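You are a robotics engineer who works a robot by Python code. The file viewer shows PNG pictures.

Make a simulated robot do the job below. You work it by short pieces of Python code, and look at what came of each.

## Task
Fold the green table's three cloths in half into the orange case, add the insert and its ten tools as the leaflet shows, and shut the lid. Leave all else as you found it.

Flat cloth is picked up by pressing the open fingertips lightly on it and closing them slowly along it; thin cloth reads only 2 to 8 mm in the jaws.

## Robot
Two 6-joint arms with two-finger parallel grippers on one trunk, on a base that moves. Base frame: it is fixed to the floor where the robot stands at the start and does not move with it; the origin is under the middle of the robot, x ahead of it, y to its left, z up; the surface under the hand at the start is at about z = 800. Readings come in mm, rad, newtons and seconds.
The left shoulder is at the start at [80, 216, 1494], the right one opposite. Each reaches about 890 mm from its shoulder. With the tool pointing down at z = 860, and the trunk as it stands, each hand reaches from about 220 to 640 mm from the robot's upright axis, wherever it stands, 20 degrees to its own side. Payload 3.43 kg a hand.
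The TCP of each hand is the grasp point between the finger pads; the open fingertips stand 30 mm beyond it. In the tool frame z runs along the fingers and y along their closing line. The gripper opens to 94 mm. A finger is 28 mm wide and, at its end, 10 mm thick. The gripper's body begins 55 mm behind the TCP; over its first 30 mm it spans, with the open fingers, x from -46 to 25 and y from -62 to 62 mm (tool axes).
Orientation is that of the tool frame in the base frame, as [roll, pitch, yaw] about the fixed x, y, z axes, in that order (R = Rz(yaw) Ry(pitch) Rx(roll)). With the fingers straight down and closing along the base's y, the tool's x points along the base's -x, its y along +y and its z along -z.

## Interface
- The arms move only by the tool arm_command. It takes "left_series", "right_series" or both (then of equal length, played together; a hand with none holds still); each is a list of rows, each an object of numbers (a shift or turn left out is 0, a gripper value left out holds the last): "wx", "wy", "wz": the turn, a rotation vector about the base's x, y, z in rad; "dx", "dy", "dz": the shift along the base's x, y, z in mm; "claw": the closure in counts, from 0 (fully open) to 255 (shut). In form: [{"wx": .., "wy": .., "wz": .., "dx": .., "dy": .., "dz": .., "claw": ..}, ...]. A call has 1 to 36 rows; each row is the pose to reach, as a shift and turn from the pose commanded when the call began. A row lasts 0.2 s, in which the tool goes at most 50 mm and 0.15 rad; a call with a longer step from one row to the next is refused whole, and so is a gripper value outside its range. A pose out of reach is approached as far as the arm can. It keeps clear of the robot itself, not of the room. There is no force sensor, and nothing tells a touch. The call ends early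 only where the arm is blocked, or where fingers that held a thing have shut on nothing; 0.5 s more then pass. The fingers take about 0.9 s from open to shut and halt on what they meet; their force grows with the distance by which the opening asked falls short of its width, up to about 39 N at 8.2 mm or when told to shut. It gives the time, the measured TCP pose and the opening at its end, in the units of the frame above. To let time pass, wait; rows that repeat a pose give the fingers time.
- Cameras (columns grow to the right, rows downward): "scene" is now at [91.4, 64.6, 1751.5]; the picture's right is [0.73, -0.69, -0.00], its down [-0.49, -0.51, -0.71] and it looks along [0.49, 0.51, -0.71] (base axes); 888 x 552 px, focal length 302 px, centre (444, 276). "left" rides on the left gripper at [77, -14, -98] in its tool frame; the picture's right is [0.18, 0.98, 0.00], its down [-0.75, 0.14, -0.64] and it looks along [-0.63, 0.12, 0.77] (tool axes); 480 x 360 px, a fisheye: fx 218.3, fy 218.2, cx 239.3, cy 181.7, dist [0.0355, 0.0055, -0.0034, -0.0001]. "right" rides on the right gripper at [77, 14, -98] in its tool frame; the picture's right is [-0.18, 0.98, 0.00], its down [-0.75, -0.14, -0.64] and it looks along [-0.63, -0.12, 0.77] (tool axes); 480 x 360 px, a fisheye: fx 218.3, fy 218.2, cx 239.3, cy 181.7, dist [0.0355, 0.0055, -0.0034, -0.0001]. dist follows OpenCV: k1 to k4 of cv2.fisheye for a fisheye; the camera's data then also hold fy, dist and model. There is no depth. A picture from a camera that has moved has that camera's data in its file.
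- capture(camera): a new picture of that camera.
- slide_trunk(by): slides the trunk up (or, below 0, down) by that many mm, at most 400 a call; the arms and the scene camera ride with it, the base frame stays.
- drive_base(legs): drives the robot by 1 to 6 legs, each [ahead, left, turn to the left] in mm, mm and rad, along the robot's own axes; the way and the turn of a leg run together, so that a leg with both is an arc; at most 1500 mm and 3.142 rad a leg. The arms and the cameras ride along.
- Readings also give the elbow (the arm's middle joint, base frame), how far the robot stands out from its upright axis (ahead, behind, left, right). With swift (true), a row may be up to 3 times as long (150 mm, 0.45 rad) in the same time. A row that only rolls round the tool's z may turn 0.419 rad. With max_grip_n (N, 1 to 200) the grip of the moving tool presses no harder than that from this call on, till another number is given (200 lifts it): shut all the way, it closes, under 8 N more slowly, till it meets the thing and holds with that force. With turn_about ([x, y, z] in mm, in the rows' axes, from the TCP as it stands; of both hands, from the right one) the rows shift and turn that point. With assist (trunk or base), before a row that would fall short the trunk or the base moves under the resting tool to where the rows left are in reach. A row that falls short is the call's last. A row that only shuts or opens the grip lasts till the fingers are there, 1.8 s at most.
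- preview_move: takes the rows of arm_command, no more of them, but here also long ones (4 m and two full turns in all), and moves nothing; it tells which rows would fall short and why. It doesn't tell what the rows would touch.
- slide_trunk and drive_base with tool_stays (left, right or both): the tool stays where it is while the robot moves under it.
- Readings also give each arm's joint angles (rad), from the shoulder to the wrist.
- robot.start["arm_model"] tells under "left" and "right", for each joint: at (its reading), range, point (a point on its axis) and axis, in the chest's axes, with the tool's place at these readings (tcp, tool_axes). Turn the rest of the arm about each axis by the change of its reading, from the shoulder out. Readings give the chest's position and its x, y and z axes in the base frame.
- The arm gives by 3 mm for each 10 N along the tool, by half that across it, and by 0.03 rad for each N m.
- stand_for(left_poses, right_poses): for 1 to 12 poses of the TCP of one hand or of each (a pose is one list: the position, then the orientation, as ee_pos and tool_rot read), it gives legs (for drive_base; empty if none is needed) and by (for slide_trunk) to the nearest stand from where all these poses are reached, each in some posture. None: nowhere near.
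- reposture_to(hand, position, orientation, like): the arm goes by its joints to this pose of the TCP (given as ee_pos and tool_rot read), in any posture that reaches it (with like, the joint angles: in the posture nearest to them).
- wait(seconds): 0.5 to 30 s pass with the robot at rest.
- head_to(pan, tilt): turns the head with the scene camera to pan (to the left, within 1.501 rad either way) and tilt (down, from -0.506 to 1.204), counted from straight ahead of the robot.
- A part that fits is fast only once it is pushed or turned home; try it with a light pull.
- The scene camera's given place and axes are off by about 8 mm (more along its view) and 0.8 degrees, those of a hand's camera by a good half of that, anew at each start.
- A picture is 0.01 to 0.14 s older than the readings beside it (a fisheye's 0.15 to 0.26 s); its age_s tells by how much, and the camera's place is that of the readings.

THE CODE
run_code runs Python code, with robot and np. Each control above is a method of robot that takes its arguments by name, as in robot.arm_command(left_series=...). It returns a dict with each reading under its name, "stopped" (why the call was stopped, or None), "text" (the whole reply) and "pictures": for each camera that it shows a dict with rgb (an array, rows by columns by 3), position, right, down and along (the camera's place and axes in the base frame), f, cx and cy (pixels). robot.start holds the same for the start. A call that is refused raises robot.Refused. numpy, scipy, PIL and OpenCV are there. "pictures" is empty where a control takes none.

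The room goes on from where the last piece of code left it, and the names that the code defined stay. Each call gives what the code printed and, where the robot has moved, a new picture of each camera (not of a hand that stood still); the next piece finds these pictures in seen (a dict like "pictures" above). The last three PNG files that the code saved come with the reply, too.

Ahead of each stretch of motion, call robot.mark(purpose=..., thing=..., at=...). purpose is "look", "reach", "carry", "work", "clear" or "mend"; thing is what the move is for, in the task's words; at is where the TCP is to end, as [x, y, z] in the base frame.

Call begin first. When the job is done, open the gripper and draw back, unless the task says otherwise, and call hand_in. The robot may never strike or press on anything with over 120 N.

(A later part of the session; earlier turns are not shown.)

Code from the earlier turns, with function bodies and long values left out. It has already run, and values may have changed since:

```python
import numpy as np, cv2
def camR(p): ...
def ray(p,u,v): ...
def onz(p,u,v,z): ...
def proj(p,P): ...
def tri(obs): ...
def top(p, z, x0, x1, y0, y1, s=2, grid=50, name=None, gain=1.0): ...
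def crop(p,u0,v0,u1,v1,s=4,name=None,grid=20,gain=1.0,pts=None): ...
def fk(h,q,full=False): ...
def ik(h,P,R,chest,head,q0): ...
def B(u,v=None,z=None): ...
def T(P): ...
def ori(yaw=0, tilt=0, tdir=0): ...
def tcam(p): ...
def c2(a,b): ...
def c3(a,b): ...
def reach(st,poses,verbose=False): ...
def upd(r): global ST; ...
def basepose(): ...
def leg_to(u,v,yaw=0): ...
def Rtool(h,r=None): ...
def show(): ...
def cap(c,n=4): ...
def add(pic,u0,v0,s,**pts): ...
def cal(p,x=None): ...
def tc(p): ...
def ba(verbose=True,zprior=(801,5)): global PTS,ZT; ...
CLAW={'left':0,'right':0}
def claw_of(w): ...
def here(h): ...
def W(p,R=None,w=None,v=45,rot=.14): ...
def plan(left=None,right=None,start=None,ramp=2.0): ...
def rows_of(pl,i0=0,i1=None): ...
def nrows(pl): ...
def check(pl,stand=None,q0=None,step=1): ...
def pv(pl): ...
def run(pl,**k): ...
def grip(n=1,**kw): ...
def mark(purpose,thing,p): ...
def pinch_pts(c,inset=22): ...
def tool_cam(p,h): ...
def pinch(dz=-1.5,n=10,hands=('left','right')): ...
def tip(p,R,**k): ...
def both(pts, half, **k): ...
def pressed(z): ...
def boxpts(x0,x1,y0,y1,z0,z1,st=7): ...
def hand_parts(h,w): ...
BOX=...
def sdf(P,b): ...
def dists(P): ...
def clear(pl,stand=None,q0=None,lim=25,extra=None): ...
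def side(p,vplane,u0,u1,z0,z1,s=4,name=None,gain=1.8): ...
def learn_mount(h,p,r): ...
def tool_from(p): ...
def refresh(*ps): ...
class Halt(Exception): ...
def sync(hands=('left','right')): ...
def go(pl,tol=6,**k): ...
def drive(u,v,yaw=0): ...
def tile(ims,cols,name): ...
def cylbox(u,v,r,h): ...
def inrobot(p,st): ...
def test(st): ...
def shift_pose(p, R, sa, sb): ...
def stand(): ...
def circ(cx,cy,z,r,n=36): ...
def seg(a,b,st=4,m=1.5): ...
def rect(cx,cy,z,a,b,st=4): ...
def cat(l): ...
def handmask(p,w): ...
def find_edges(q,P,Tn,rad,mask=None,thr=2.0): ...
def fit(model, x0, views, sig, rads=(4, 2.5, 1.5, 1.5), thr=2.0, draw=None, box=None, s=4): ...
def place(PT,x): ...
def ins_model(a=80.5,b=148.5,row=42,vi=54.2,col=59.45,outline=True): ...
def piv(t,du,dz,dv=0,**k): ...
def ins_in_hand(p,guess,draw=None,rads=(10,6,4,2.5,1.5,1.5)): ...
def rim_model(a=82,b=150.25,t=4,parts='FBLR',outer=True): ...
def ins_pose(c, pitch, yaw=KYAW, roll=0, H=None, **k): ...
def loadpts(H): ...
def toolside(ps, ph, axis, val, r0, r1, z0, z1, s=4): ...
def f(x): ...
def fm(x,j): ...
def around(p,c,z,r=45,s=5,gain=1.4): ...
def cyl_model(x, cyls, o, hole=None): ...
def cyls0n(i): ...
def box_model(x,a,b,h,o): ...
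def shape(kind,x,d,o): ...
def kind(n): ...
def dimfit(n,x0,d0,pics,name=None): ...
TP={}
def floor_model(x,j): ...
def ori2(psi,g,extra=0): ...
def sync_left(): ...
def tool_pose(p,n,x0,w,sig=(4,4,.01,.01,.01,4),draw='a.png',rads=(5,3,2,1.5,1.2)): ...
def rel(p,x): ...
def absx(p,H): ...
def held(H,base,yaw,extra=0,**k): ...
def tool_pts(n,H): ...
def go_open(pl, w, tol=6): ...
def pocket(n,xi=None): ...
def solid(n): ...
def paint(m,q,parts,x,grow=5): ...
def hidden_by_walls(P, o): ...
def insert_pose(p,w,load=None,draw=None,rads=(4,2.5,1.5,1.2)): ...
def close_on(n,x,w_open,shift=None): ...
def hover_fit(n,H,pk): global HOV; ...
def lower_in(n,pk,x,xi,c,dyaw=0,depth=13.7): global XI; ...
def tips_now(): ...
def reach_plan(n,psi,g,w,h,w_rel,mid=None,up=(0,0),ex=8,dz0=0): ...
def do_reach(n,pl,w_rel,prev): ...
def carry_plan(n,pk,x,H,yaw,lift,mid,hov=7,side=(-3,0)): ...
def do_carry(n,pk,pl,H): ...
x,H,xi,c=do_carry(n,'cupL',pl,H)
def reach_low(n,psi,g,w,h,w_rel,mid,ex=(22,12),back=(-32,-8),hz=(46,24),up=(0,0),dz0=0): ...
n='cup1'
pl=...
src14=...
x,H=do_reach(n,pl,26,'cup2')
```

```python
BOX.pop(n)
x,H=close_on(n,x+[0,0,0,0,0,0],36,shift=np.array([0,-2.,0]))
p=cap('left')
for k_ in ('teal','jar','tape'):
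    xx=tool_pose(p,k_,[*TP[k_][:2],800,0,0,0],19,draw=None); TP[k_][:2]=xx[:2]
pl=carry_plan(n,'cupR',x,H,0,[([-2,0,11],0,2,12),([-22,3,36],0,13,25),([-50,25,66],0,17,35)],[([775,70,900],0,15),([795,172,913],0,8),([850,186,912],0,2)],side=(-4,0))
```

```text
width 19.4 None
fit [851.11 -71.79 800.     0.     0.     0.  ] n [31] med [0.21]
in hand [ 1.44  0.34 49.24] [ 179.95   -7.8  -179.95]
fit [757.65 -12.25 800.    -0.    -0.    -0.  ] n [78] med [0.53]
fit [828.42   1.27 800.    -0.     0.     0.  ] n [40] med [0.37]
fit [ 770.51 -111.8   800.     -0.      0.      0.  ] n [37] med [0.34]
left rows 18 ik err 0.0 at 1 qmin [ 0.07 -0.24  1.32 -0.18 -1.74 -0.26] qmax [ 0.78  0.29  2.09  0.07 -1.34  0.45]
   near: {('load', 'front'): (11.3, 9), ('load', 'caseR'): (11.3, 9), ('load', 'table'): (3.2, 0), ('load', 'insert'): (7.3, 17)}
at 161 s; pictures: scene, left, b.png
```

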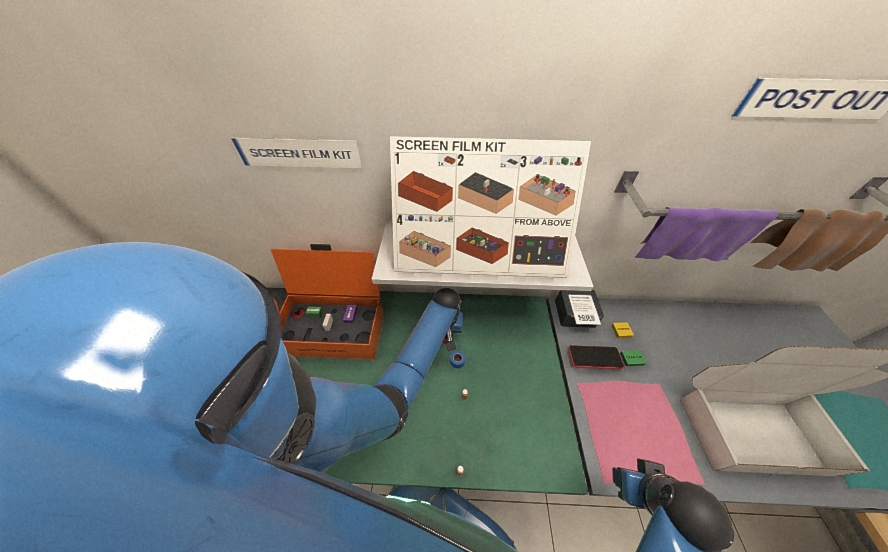

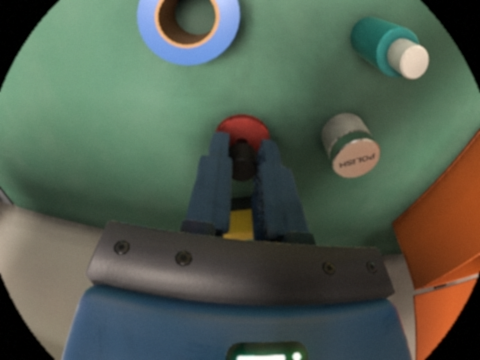

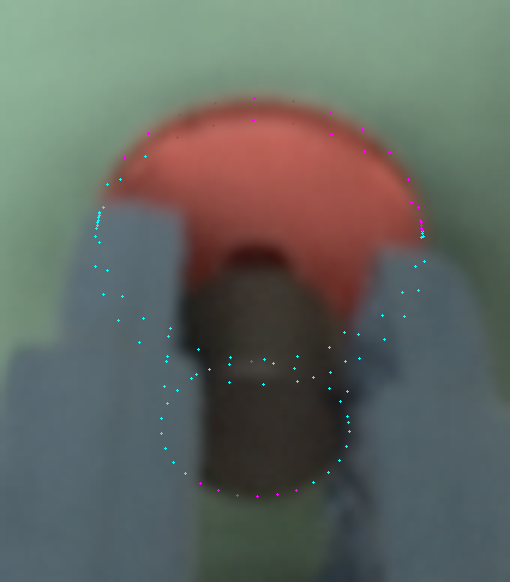

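```python
clear(pl,lim=25,extra={'left':tool_pts(n,H)})
x,H,xi,c=do_carry(n,'cupR',pl,H)
```

```text
left rows 18 ik err 0.0 at 1 qmin [ 0.07 -0.24  1.32 -0.18 -1.74 -0.26] qmax [ 0.78  0.29  2.09  0.07 -1.34  0.45]
   near: {('finger', 'caseR'): (16.5, 17), ('finger', 'table'): (20.6, 0), ('finger', 'insert'): (24.7, 17), ('body', 'shelf'): (19.7, 10), ('body', 'lid'): (23.0, 17), ('wrist', 'shelf'): (18.7, 1), ('load', 'front'): (11.3, 9), ('load', 'back'): (18.1, 17), ('load', 'caseR'): (11.3, 9), ('load', 'tape'): (19.9, 3), ('load', 'yellow'): (24.1, 0), ('load', 'table'): (3.2, 0), ('load', 'insert'): (7.3, 17), ('load', 'in_purple'): (24.9, 15), ('load', 'lid'): (22.5, 13), ('forearm', 'shelf'): (19.7, 1)}
t 165.1 stopped None stand [ 238.93  -67.18 1445.  ] yaw -29.05 head [0.548, 0.852]
left [887.92 187.13 911.2 ] x [-0.99 -0.   -0.14] z [ 0.14  0.   -0.99] w 19.4 q [0.737, 0.288, 0.0, 1.419, 0.03, -1.571, -0.227]
right [ 447.08 -455.66  988.6 ] x [-0.94  0.13 -0.32] z [ 0.3  -0.17 -0.94] w 40.1 q [0.103, -0.337, 0.0, 2.311, 0.035, -1.627, -0.447]
fit [893.48 186.62 862.28   0.17  -0.1    0.05] n [33] med [0.15]
fit [850.15 304.51 854.58  -0.21   0.18   0.4 ] n [172] med [0.27]
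moved in hand [ 0.5   0.08 -0.07] tool [893.48 186.62 862.28   0.17  -0.1    0.05] pocket [893.04 185.86 854.87] offset [-0.44 -0.76 -7.41]
at 165 s; pictures: scene, left, b.png, a.png
```

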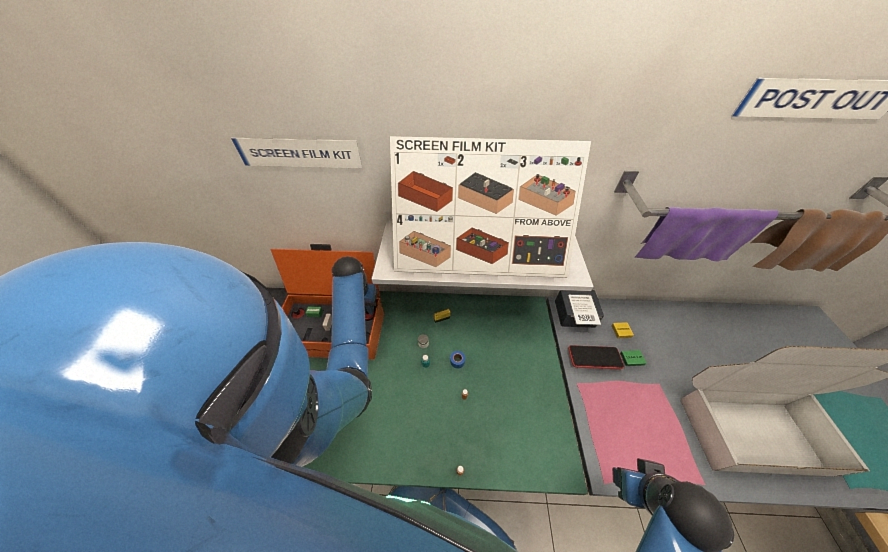

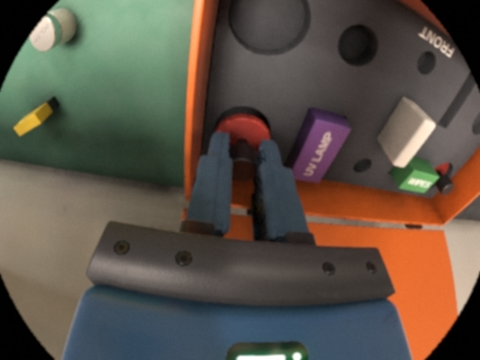

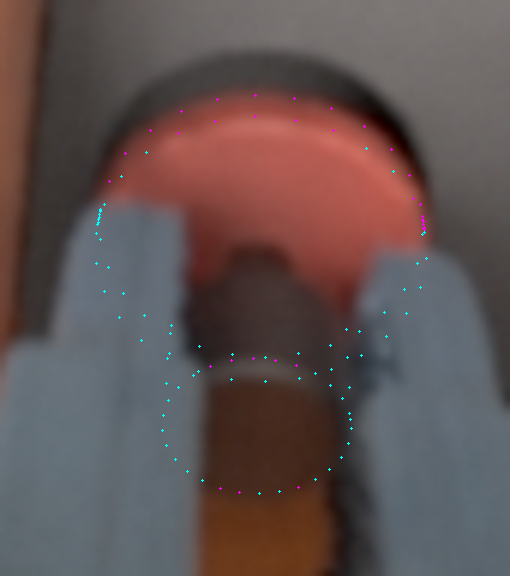

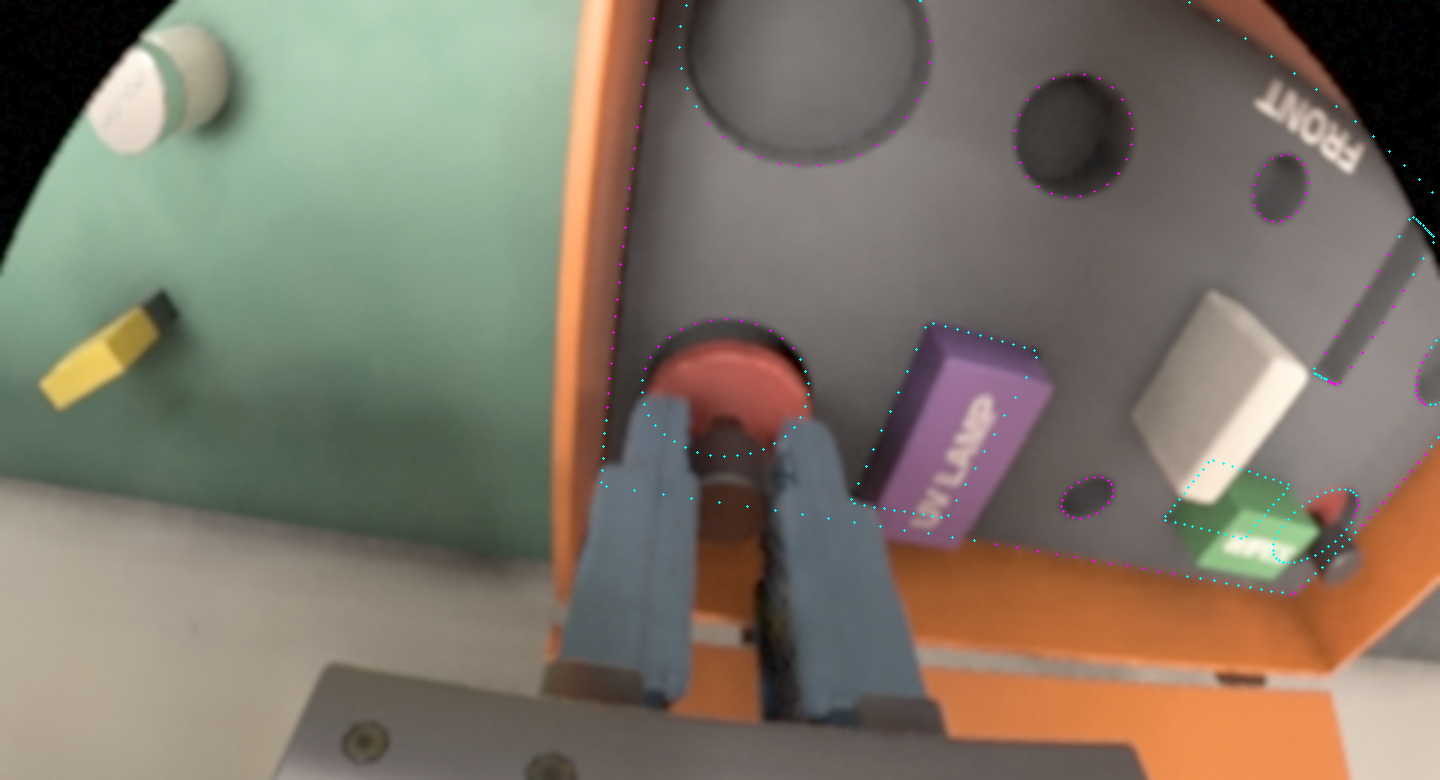

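```python
p=lower_in(n,'cupR',x-[.15,.25,0,0,0,0],xi,c)
n='vial2'
pl=reach_plan(n,0,10,34,21,26,mid=lambda w:[tip([800,180,920],ori2(0,8,4),w=30),tip([700,20,905],ori2(0,10,2),w=w)],up=(0,1),ex=0)
```

```text
t 166.6 stopped None stand [ 238.83  -67.15 1445.  ] yaw -29.05 head [0.548, 0.852]
left [887.84 186.31 890.9 ] x [-0.99 -0.   -0.14] z [ 0.14  0.   -0.99] w 19.4 q [0.735, 0.288, 0.0, 1.354, 0.03, -1.506, -0.227]
right [ 447.08 -455.66  988.7 ] x [-0.94  0.13 -0.32] z [ 0.3  -0.17 -0.94] w 40.1 q [0.103, -0.337, 0.0, 2.311, 0.035, -1.627, -0.447]
fit [850.15 304.72 854.48  -0.22   0.21   0.36] n [140] med [0.26]
hand off aim [ 0.07 -0.15  0.2 ] tool in pocket at [  0.17  -0.34 -12.79]
left rows 18 ik err 0.0 at 14 qmin [-0.31 -0.3   1.37 -0.13 -1.7  -0.26] qmax [ 0.78  0.29  2.13  0.05 -1.48  0.81]
   near: {('finger', 'caseR'): (3.3, 0), ('finger', 'insert'): (8.0, 0), ('finger', 'in_cupR'): (2.9, 0)}
at 167 s; pictures: scene, left, b.png, a.png
```

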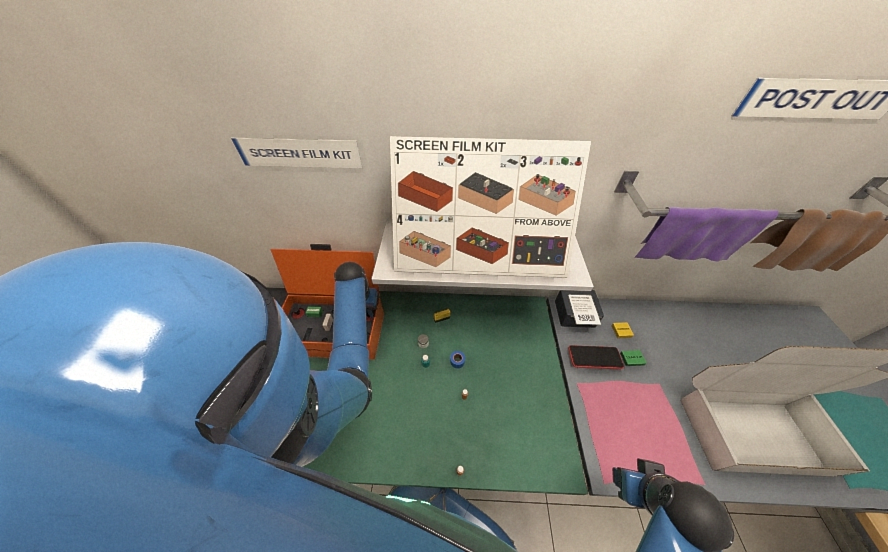

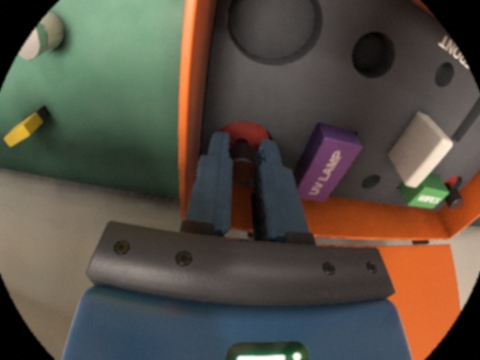

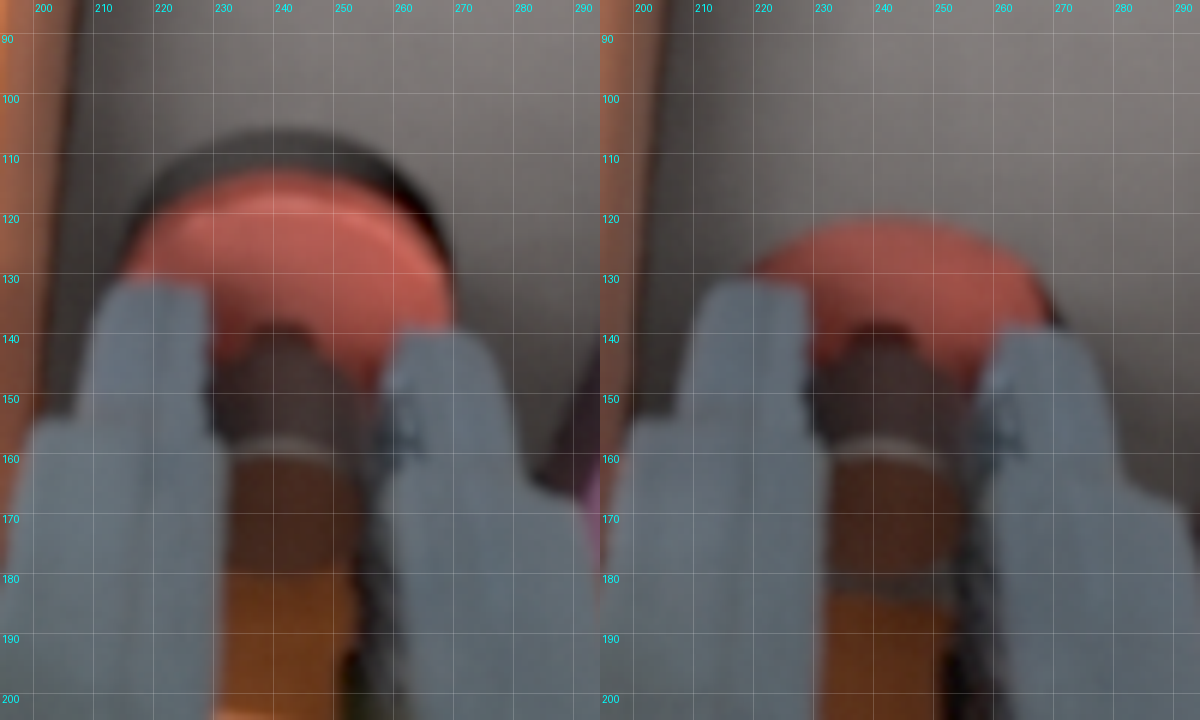

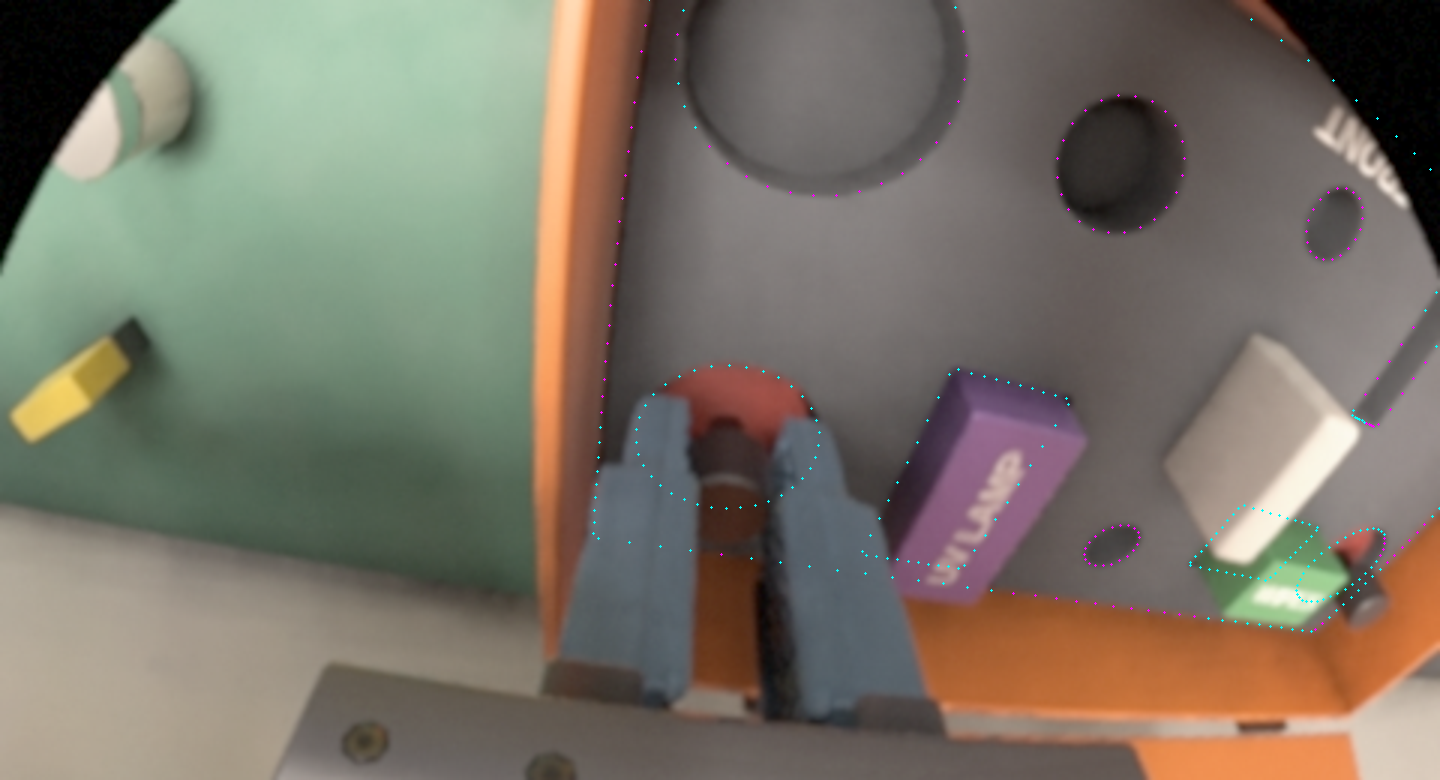

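```python
src14=src14.replace("XI=xi2; XI[2]=855.4\n","XI=xi2.copy(); XI[2]=855.4; XI[3:5]=0\n").replace("XI=xi.copy(); XI[2]=855.4;","XI=xi.copy(); XI[2]=855.4; XI[3:5]=0;")
open('h14.py','w').write(src14); exec(src14)
XI=np.array([850.5,304.7,855.4,0,0,.46])
x,H=do_reach(n,pl,26,'cup1')
```

```text
t 171.1 stopped None stand [ 238.7   -67.21 1445.  ] yaw -29.05 head [0.548, 0.852]
left [ 653.95 -132.27  850.5 ] x [-0.98 -0.   -0.18] z [ 0.18  0.   -0.98] w 33.7 q [-0.304, -0.162, 0.0, 1.759, -0.131, -1.471, 0.817]
right [ 446.99 -455.63  988.6 ] x [-0.94  0.13 -0.32] z [ 0.3  -0.17 -0.94] w 40.1 q [0.103, -0.337, 0.0, 2.311, 0.035, -1.627, -0.447]
fit [ 660.53 -133.59  800.      0.     -0.     -0.  ] n [78] med [0.38]
seen from the hand [ 3.24 -0.51 50.98] [ 179.94  -10.28 -179.94]
at 171 s; pictures: scene, left, a.png
```

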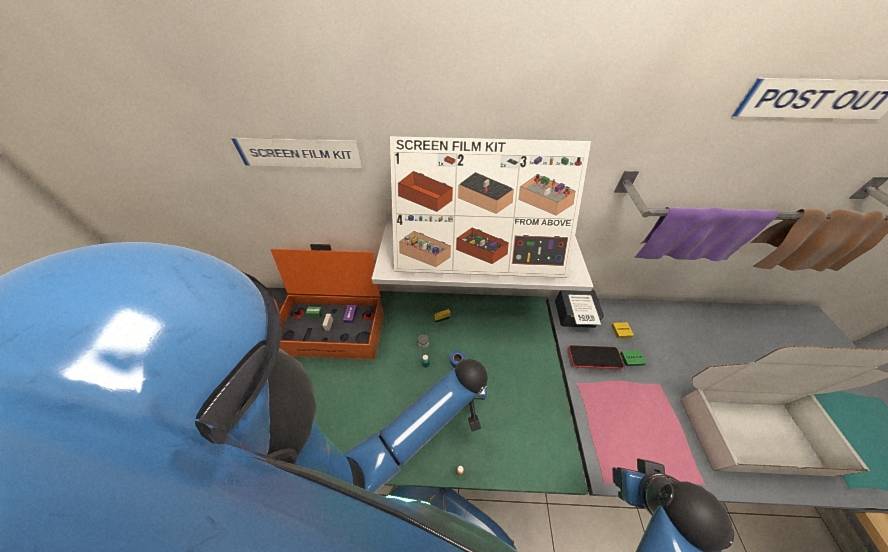

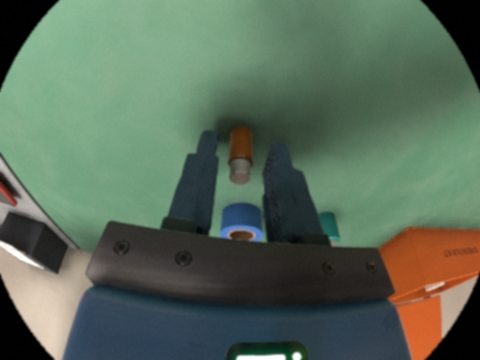

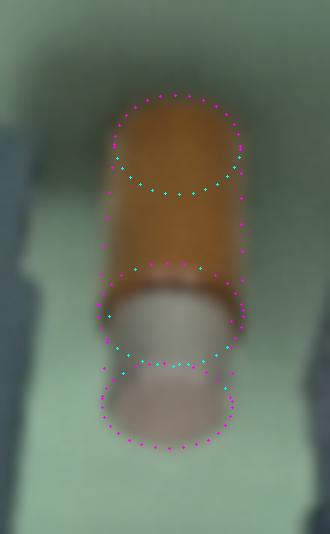

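```python
BOX.pop(n)
x,H=close_on(n,x,34,shift=np.array([0,-.8,0]))
pl=carry_plan(n,'vialB',x,H,0,[([0,0,14],0,0,14),([5,14,55],0,1,30)],[([700,20,895],0,3),([765,185,912],0,2),([855,280,914],0,0)],side=(-2,-3))
x,H,xi,c=do_carry(n,'vialB',pl,H)
```

```text
width 15.0 None
fit [ 661.47 -133.7   800.      0.     -0.     -0.  ] n [22] med [0.24]
in hand [ 1.95  0.71 51.18] [ 179.93   -9.75 -179.93]
left rows 21 ik err 0.0 at 18 qmin [-0.3  -0.3   1.22 -0.13 -1.76 -0.46] qmax [ 0.96  0.42  2.18  0.08 -1.49  0.81]
   near: {('load', 'table'): (3.8, 0), ('load', 'insert'): (7.0, 20)}
t 177.5 stopped None stand [ 238.96  -67.09 1445.  ] yaw -29.05 head [0.548, 0.852]
left [897.7  305.77 913.  ] x [-0.98  0.   -0.17] z [ 0.17 -0.   -0.98] w 15.0 q [0.969, 0.419, 0.0, 1.223, 0.079, -1.485, -0.466]
right [ 447.11 -455.57  988.6 ] x [-0.94  0.13 -0.32] z [ 0.3  -0.17 -0.94] w 40.1 q [0.103, -0.337, 0.0, 2.311, 0.035, -1.627, -0.447]
fit [905.37 305.66 862.36  -0.    -0.16  -0.19] n [22] med [0.2]
fit [850.77 305.11 854.02   0.04  -0.02   0.5 ] n [164] med [0.19]
moved in hand [-0.04  0.05  0.01] tool [905.37 305.66 862.36  -0.    -0.16  -0.19] pocket [904.96 305.58 854.03] offset [-0.4  -0.08 -8.32]
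at 177 s; pictures: scene, left, b.png, a.png
```

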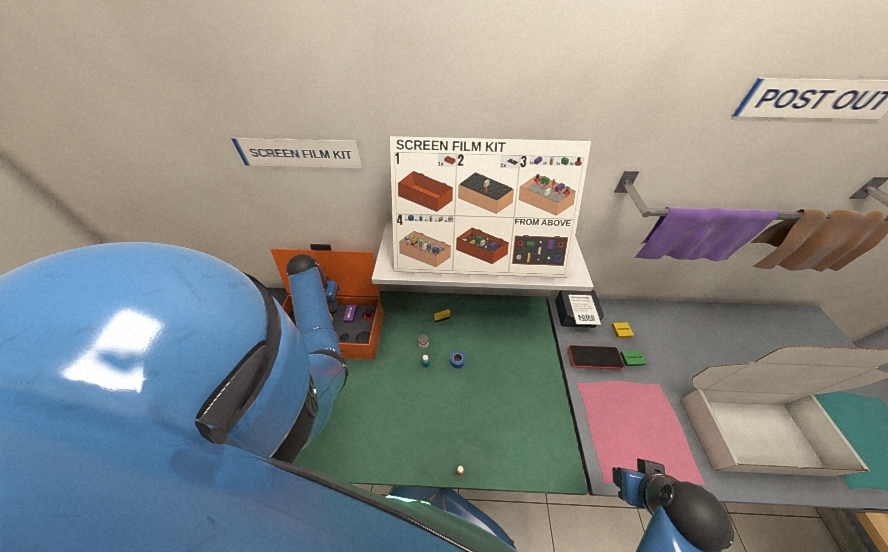

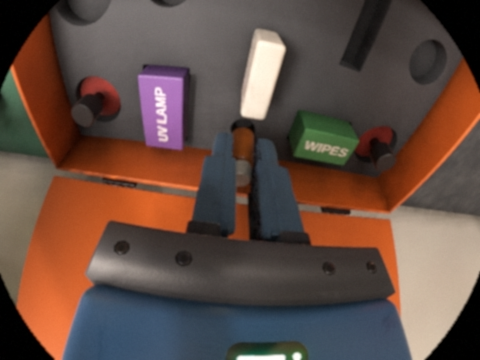

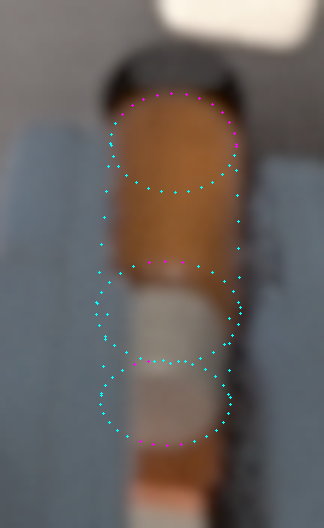

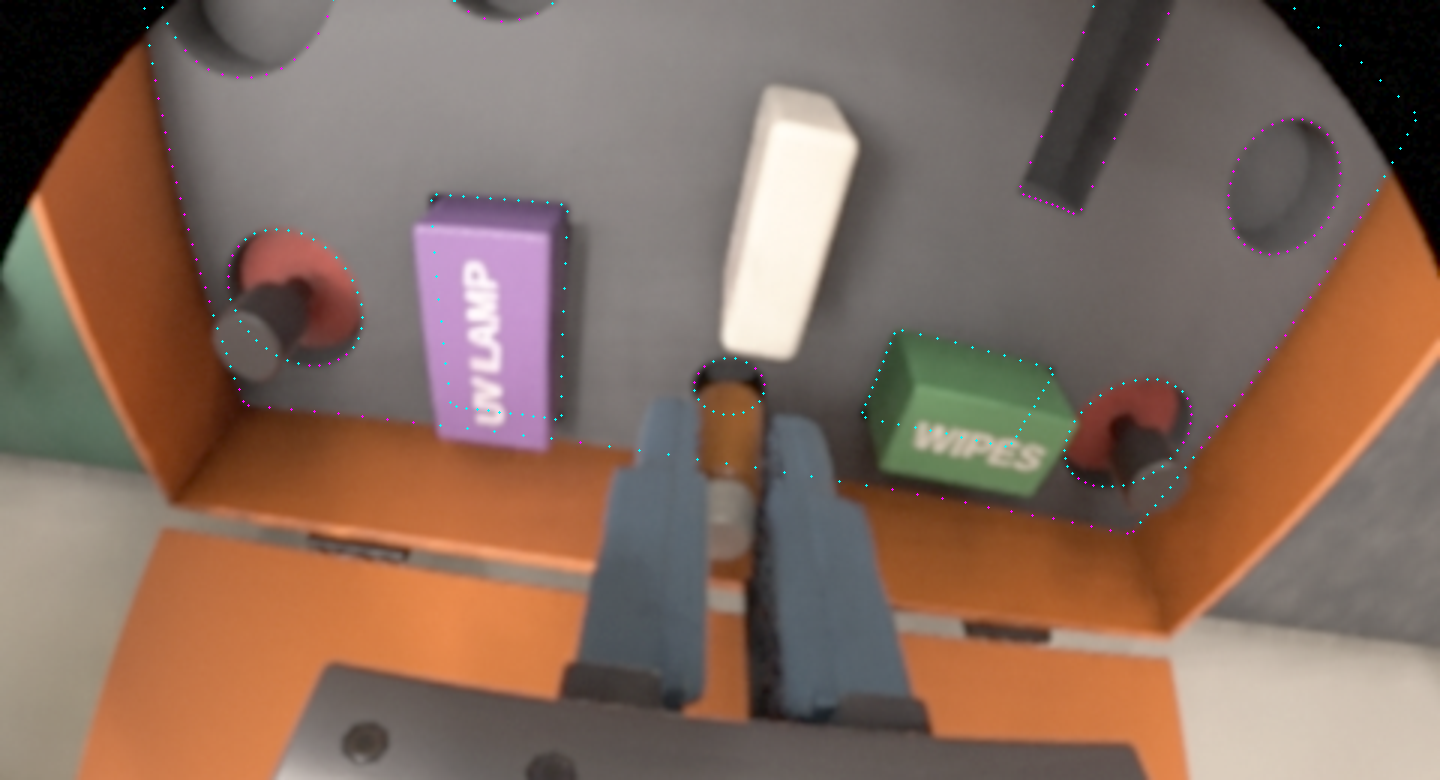

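```python
p=lower_in(n,'vialB',x,xi,c)
n='tape'
pl=reach_plan(n,-90,0,64,17.8,23,mid=lambda w:[tip([790,200,922],ori2(-25,5,6),w=40),tip([735,20,900],ori2(-68,1,11),w=w)],ex=9)
```

```text
t 178.9 stopped None stand [ 238.7   -67.21 1445.1 ] yaw -29.04 head [0.548, 0.852]
left [896.75 305.78 892.7 ] x [-0.98  0.   -0.17] z [ 0.17 -0.   -0.98] w 15.0 q [0.97, 0.422, 0.0, 1.154, 0.08, -1.419, -0.471]
right [ 446.99 -455.63  988.7 ] x [-0.94  0.13 -0.32] z [ 0.3  -0.17 -0.94] w 40.1 q [0.103, -0.337, 0.0, 2.311, 0.035, -1.627, -0.447]
fit [850.74 305.26 854.58   0.03  -0.08   0.5 ] n [139] med [0.22]
hand off aim [-0.36  0.25  0.29] tool in pocket at [ -0.31   0.11 -12.57]
left rows 20 ik err 0.0 at 18 qmin [-0.02 -0.2   1.17 -0.08 -1.74 -1.07] qmax [ 0.97  0.42  2.05  0.1  -1.43 -0.46]
   near: {('finger', 'insert'): (9.6, 0), ('finger', 'handle'): (10.7, 0), ('finger', 'in_green'): (12.9, 0), ('finger', 'in_vialB'): (3.0, 0), ('body', 'lid'): (13.7, 0)}
at 179 s; pictures: scene, left, b.png, a.png
```

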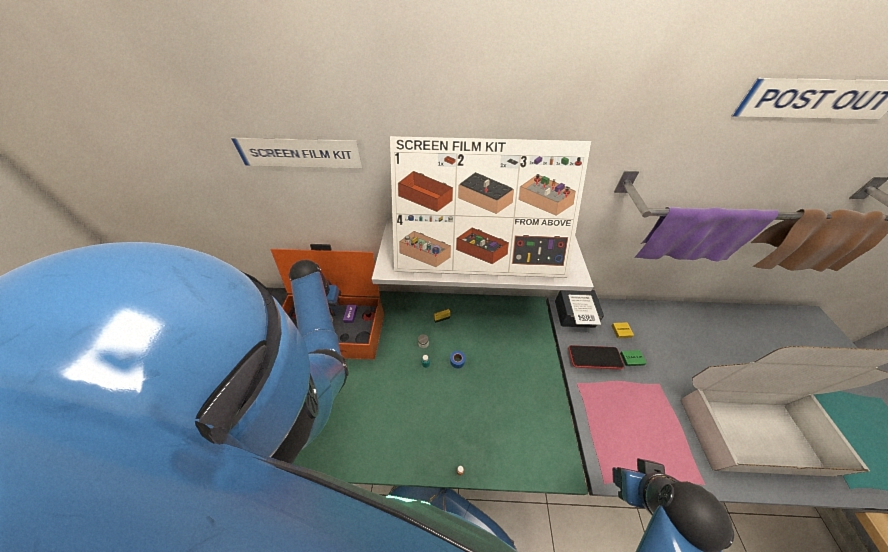

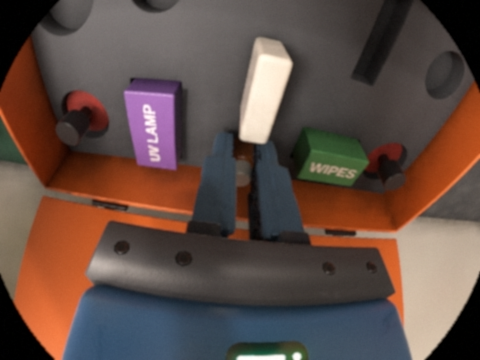

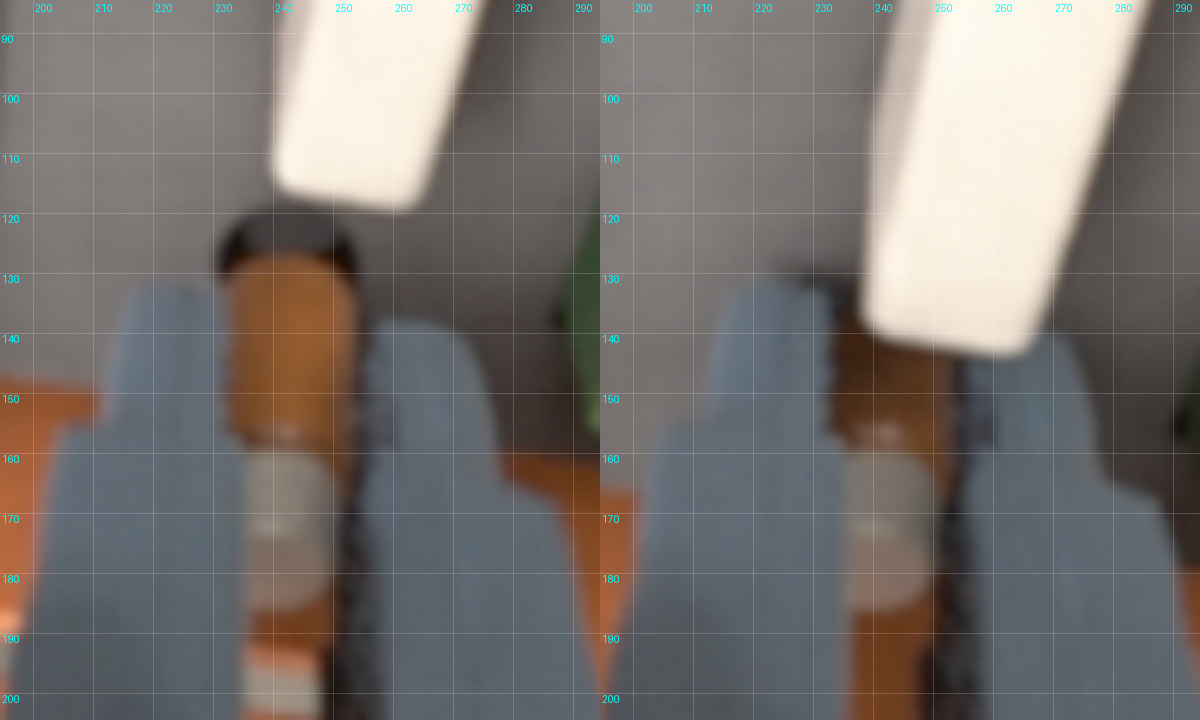

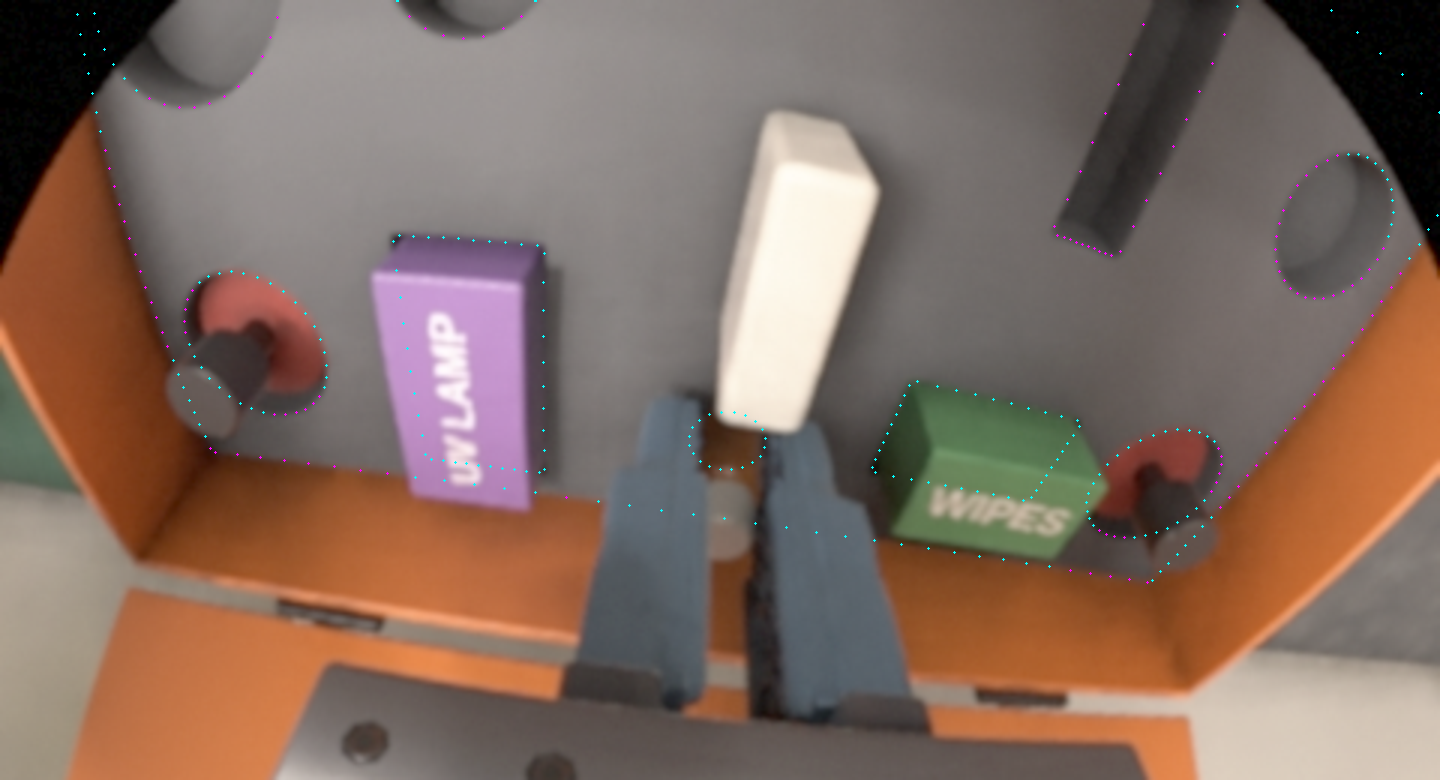

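```python
import inspect
print(n, pl['left']['p'][0], pl['left']['p'][-1], len(pl['left']['p']))
assert n=='tape' and abs(pl['left']['p'][-1][0]-770.5)<3
x,H=do_reach(n,pl,23,'vial2')
```

```text
tape [897.54 305.04 896.98] [ 770.51 -111.8   847.8 ] 20
t 184.1 stopped None stand [ 238.8   -67.24 1445.  ] yaw -29.05 head [0.548, 0.852]
left [ 769.33 -111.13  847.1 ] x [-0.    1.    0.01] z [-0.    0.01 -1.  ] w 64.3 q [0.007, 0.143, 0.0, 1.419, -0.003, -1.567, -1.07]
right [ 447.08 -455.66  988.6 ] x [-0.94  0.13 -0.32] z [ 0.3  -0.17 -0.94] w 40.1 q [0.103, -0.337, 0.0, 2.311, 0.035, -1.627, -0.447]
fit [ 769.7  -112.17  800.     -0.      0.     -0.  ] n [76] med [0.28]
seen from the hand [-0.62 -0.38 47.09] [179.66   0.02  90.03]
at 184 s; pictures: scene, left, a.png
```

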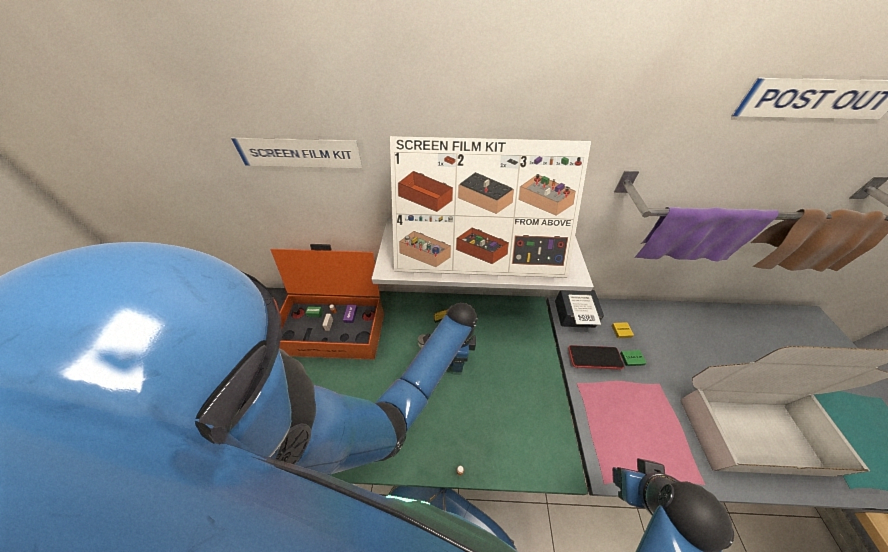

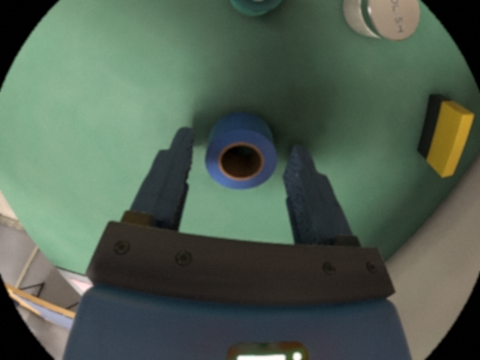

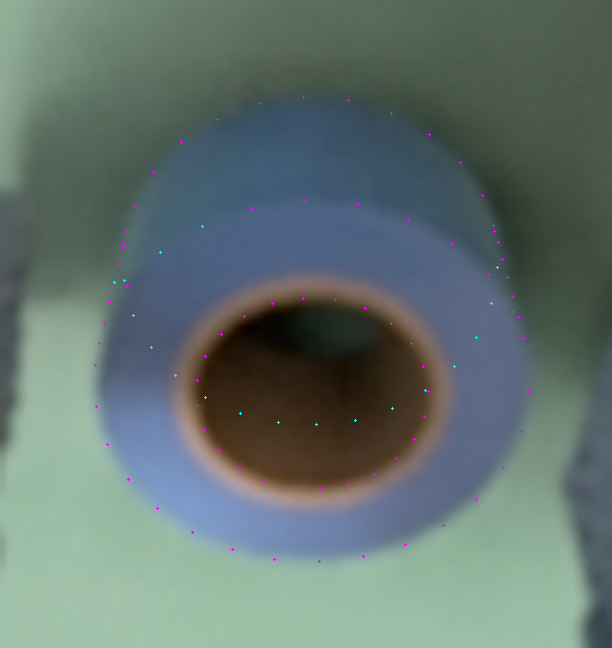

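```python
BOX.pop(n); x,H=close_on(n,x,64,shift=None)
pl=carry_plan(n,'tape',x,H,0,lift=[([-1,0,14],0,1,14),([-10,4,52],0,9,35)],mid=[([742,30,895],0,9),([770,150,912],0,4)],side=(0,0))
print(len(pl['left']['p']))
```

```text
width 45.2 None
fit [ 770.75 -112.36  800.     -0.     -0.     -0.  ] n [53] med [0.27]
in hand [-0.5   0.43 47.71] [179.61   0.08  90.03]
left rows 16 ik err 0.0 at 12 qmin [-0.03 -0.15  1.43 -0.08 -1.88 -1.82] qmax [ 0.76  0.16  2.04  0.01 -1.57 -1.04]
   near: {('load', 'front'): (11.5, 10), ('load', 'caseR'): (8.6, 11), ('load', 'table'): (3.8, 0), ('load', 'insert'): (7.0, 15)}
16
at 186 s; pictures: scene, left, b.png
```

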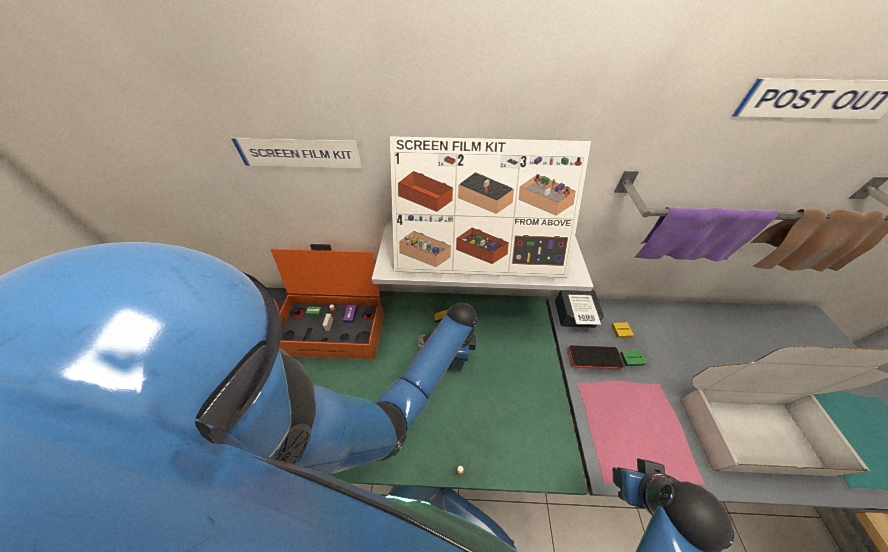

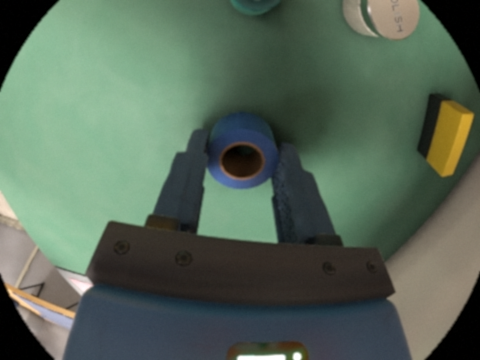

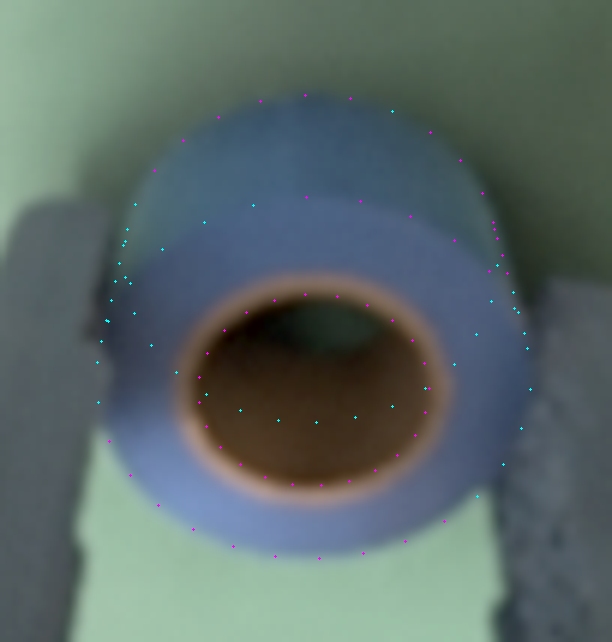

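```python
x,H,xi,c=do_carry(n,'tape',pl,H)
```

```text
t 189.3 stopped None stand [ 238.93  -67.18 1445.  ] yaw -29.05 head [0.548, 0.852]
left [808.55 187.71 909.9 ] x [0. 1. 0.] z [-0.  0. -1.] w 44.9 q [0.766, 0.148, 0.0, 1.611, -0.002, -1.759, -1.833]
right [ 447.21 -455.6   988.6 ] x [-0.94  0.13 -0.32] z [ 0.3  -0.17 -0.94] w 40.1 q [0.103, -0.337, 0.0, 2.311, 0.035, -1.627, -0.447]
fit [809.78 186.62 862.24  -0.24  -0.36  -0.17] n [56] med [0.4]
fit [849.96 305.21 855.79   0.4   -0.22   0.51] n [70] med [0.16]
moved in hand [-0.06 -0.01 -0.01] tool [809.78 186.62 862.24  -0.24  -0.36  -0.17] pocket [808.97 185.9  854.79] offset [-0.81 -0.72 -7.45]
at 189 s; pictures: scene, left, b.png, a.png
```

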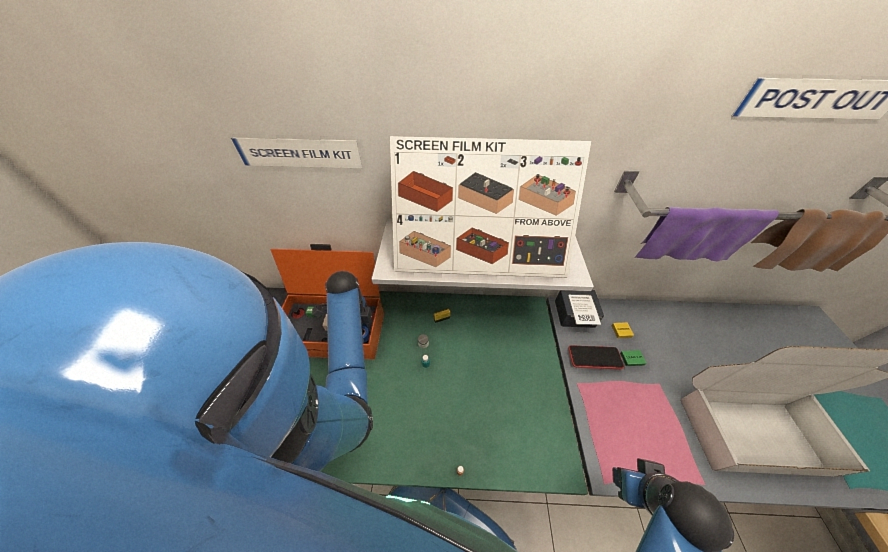

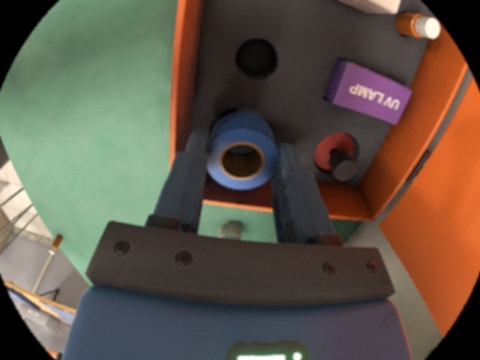

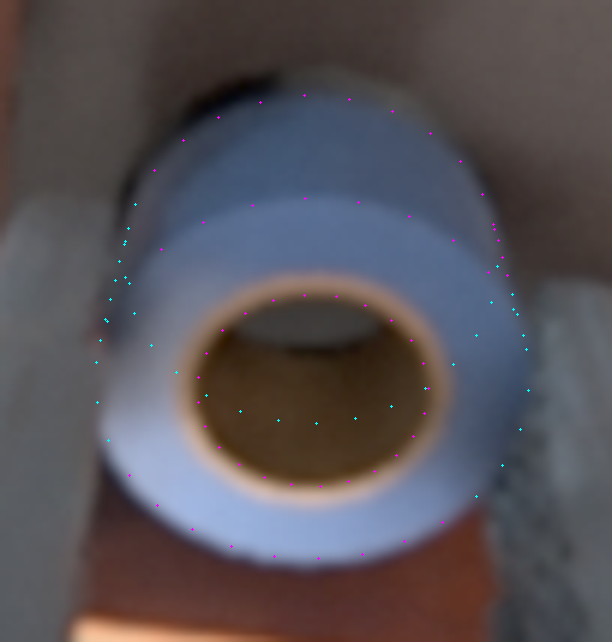

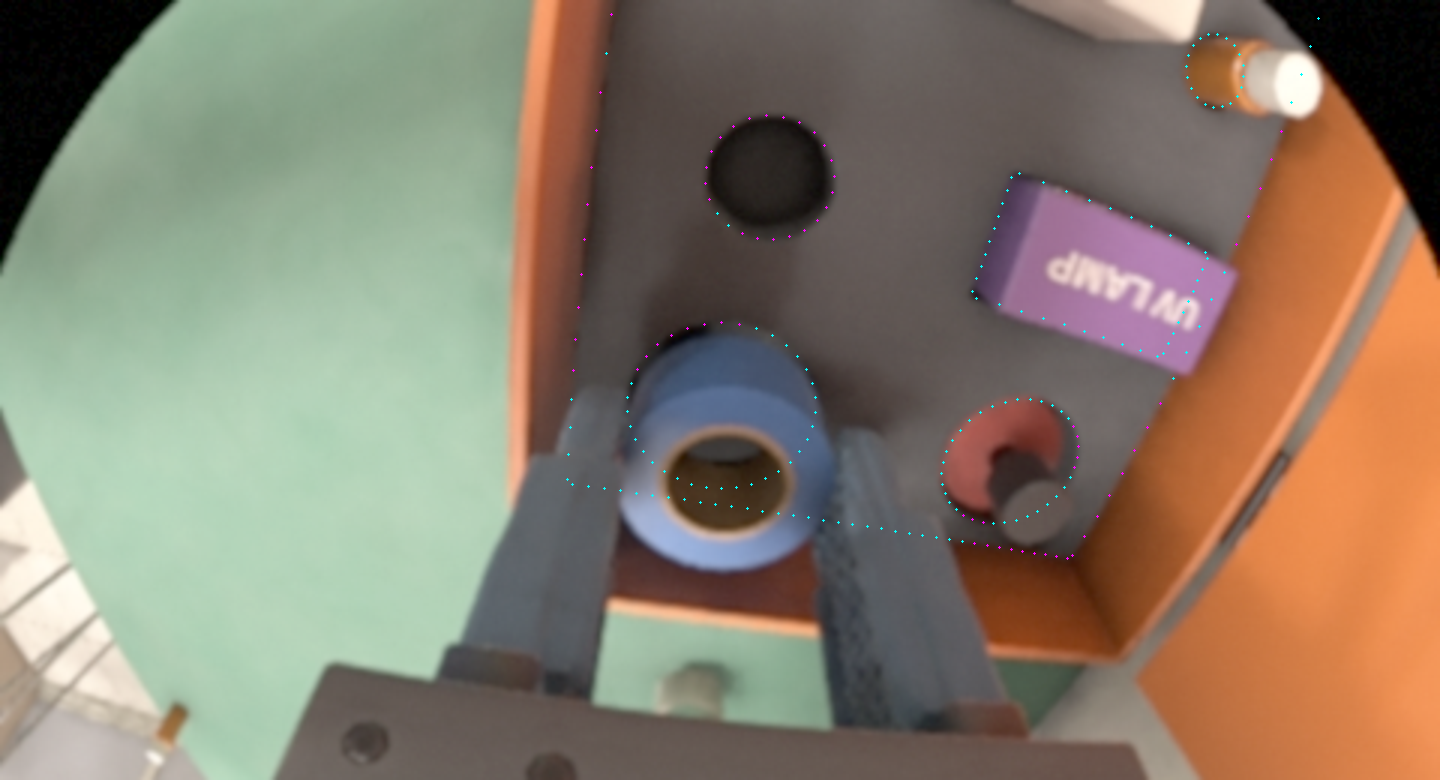

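```python
p=lower_in(n,'tape',x,xi,c,dyaw=0)
```

```text
t 190.8 stopped None stand [ 238.8   -67.24 1445.  ] yaw -29.05 head [0.548, 0.85]
left [808.22 186.76 889.7 ] x [0. 1. 0.] z [-0.  0. -1.] w 44.9 q [0.764, 0.143, 0.0, 1.553, -0.002, -1.696, -1.831]
right [ 446.99 -455.63  988.7 ] x [-0.94  0.13 -0.32] z [ 0.3  -0.17 -0.94] w 40.1 q [0.103, -0.337, 0.0, 2.311, 0.035, -1.627, -0.447]
fit [850.46 305.02 856.31   0.31   0.04   0.47] n [60] med [0.16]
hand off aim [ 0.47 -0.39  0.33] tool in pocket at [  0.08  -0.21 -13.56]
at 191 s; pictures: scene, left, b.png, a.png
```

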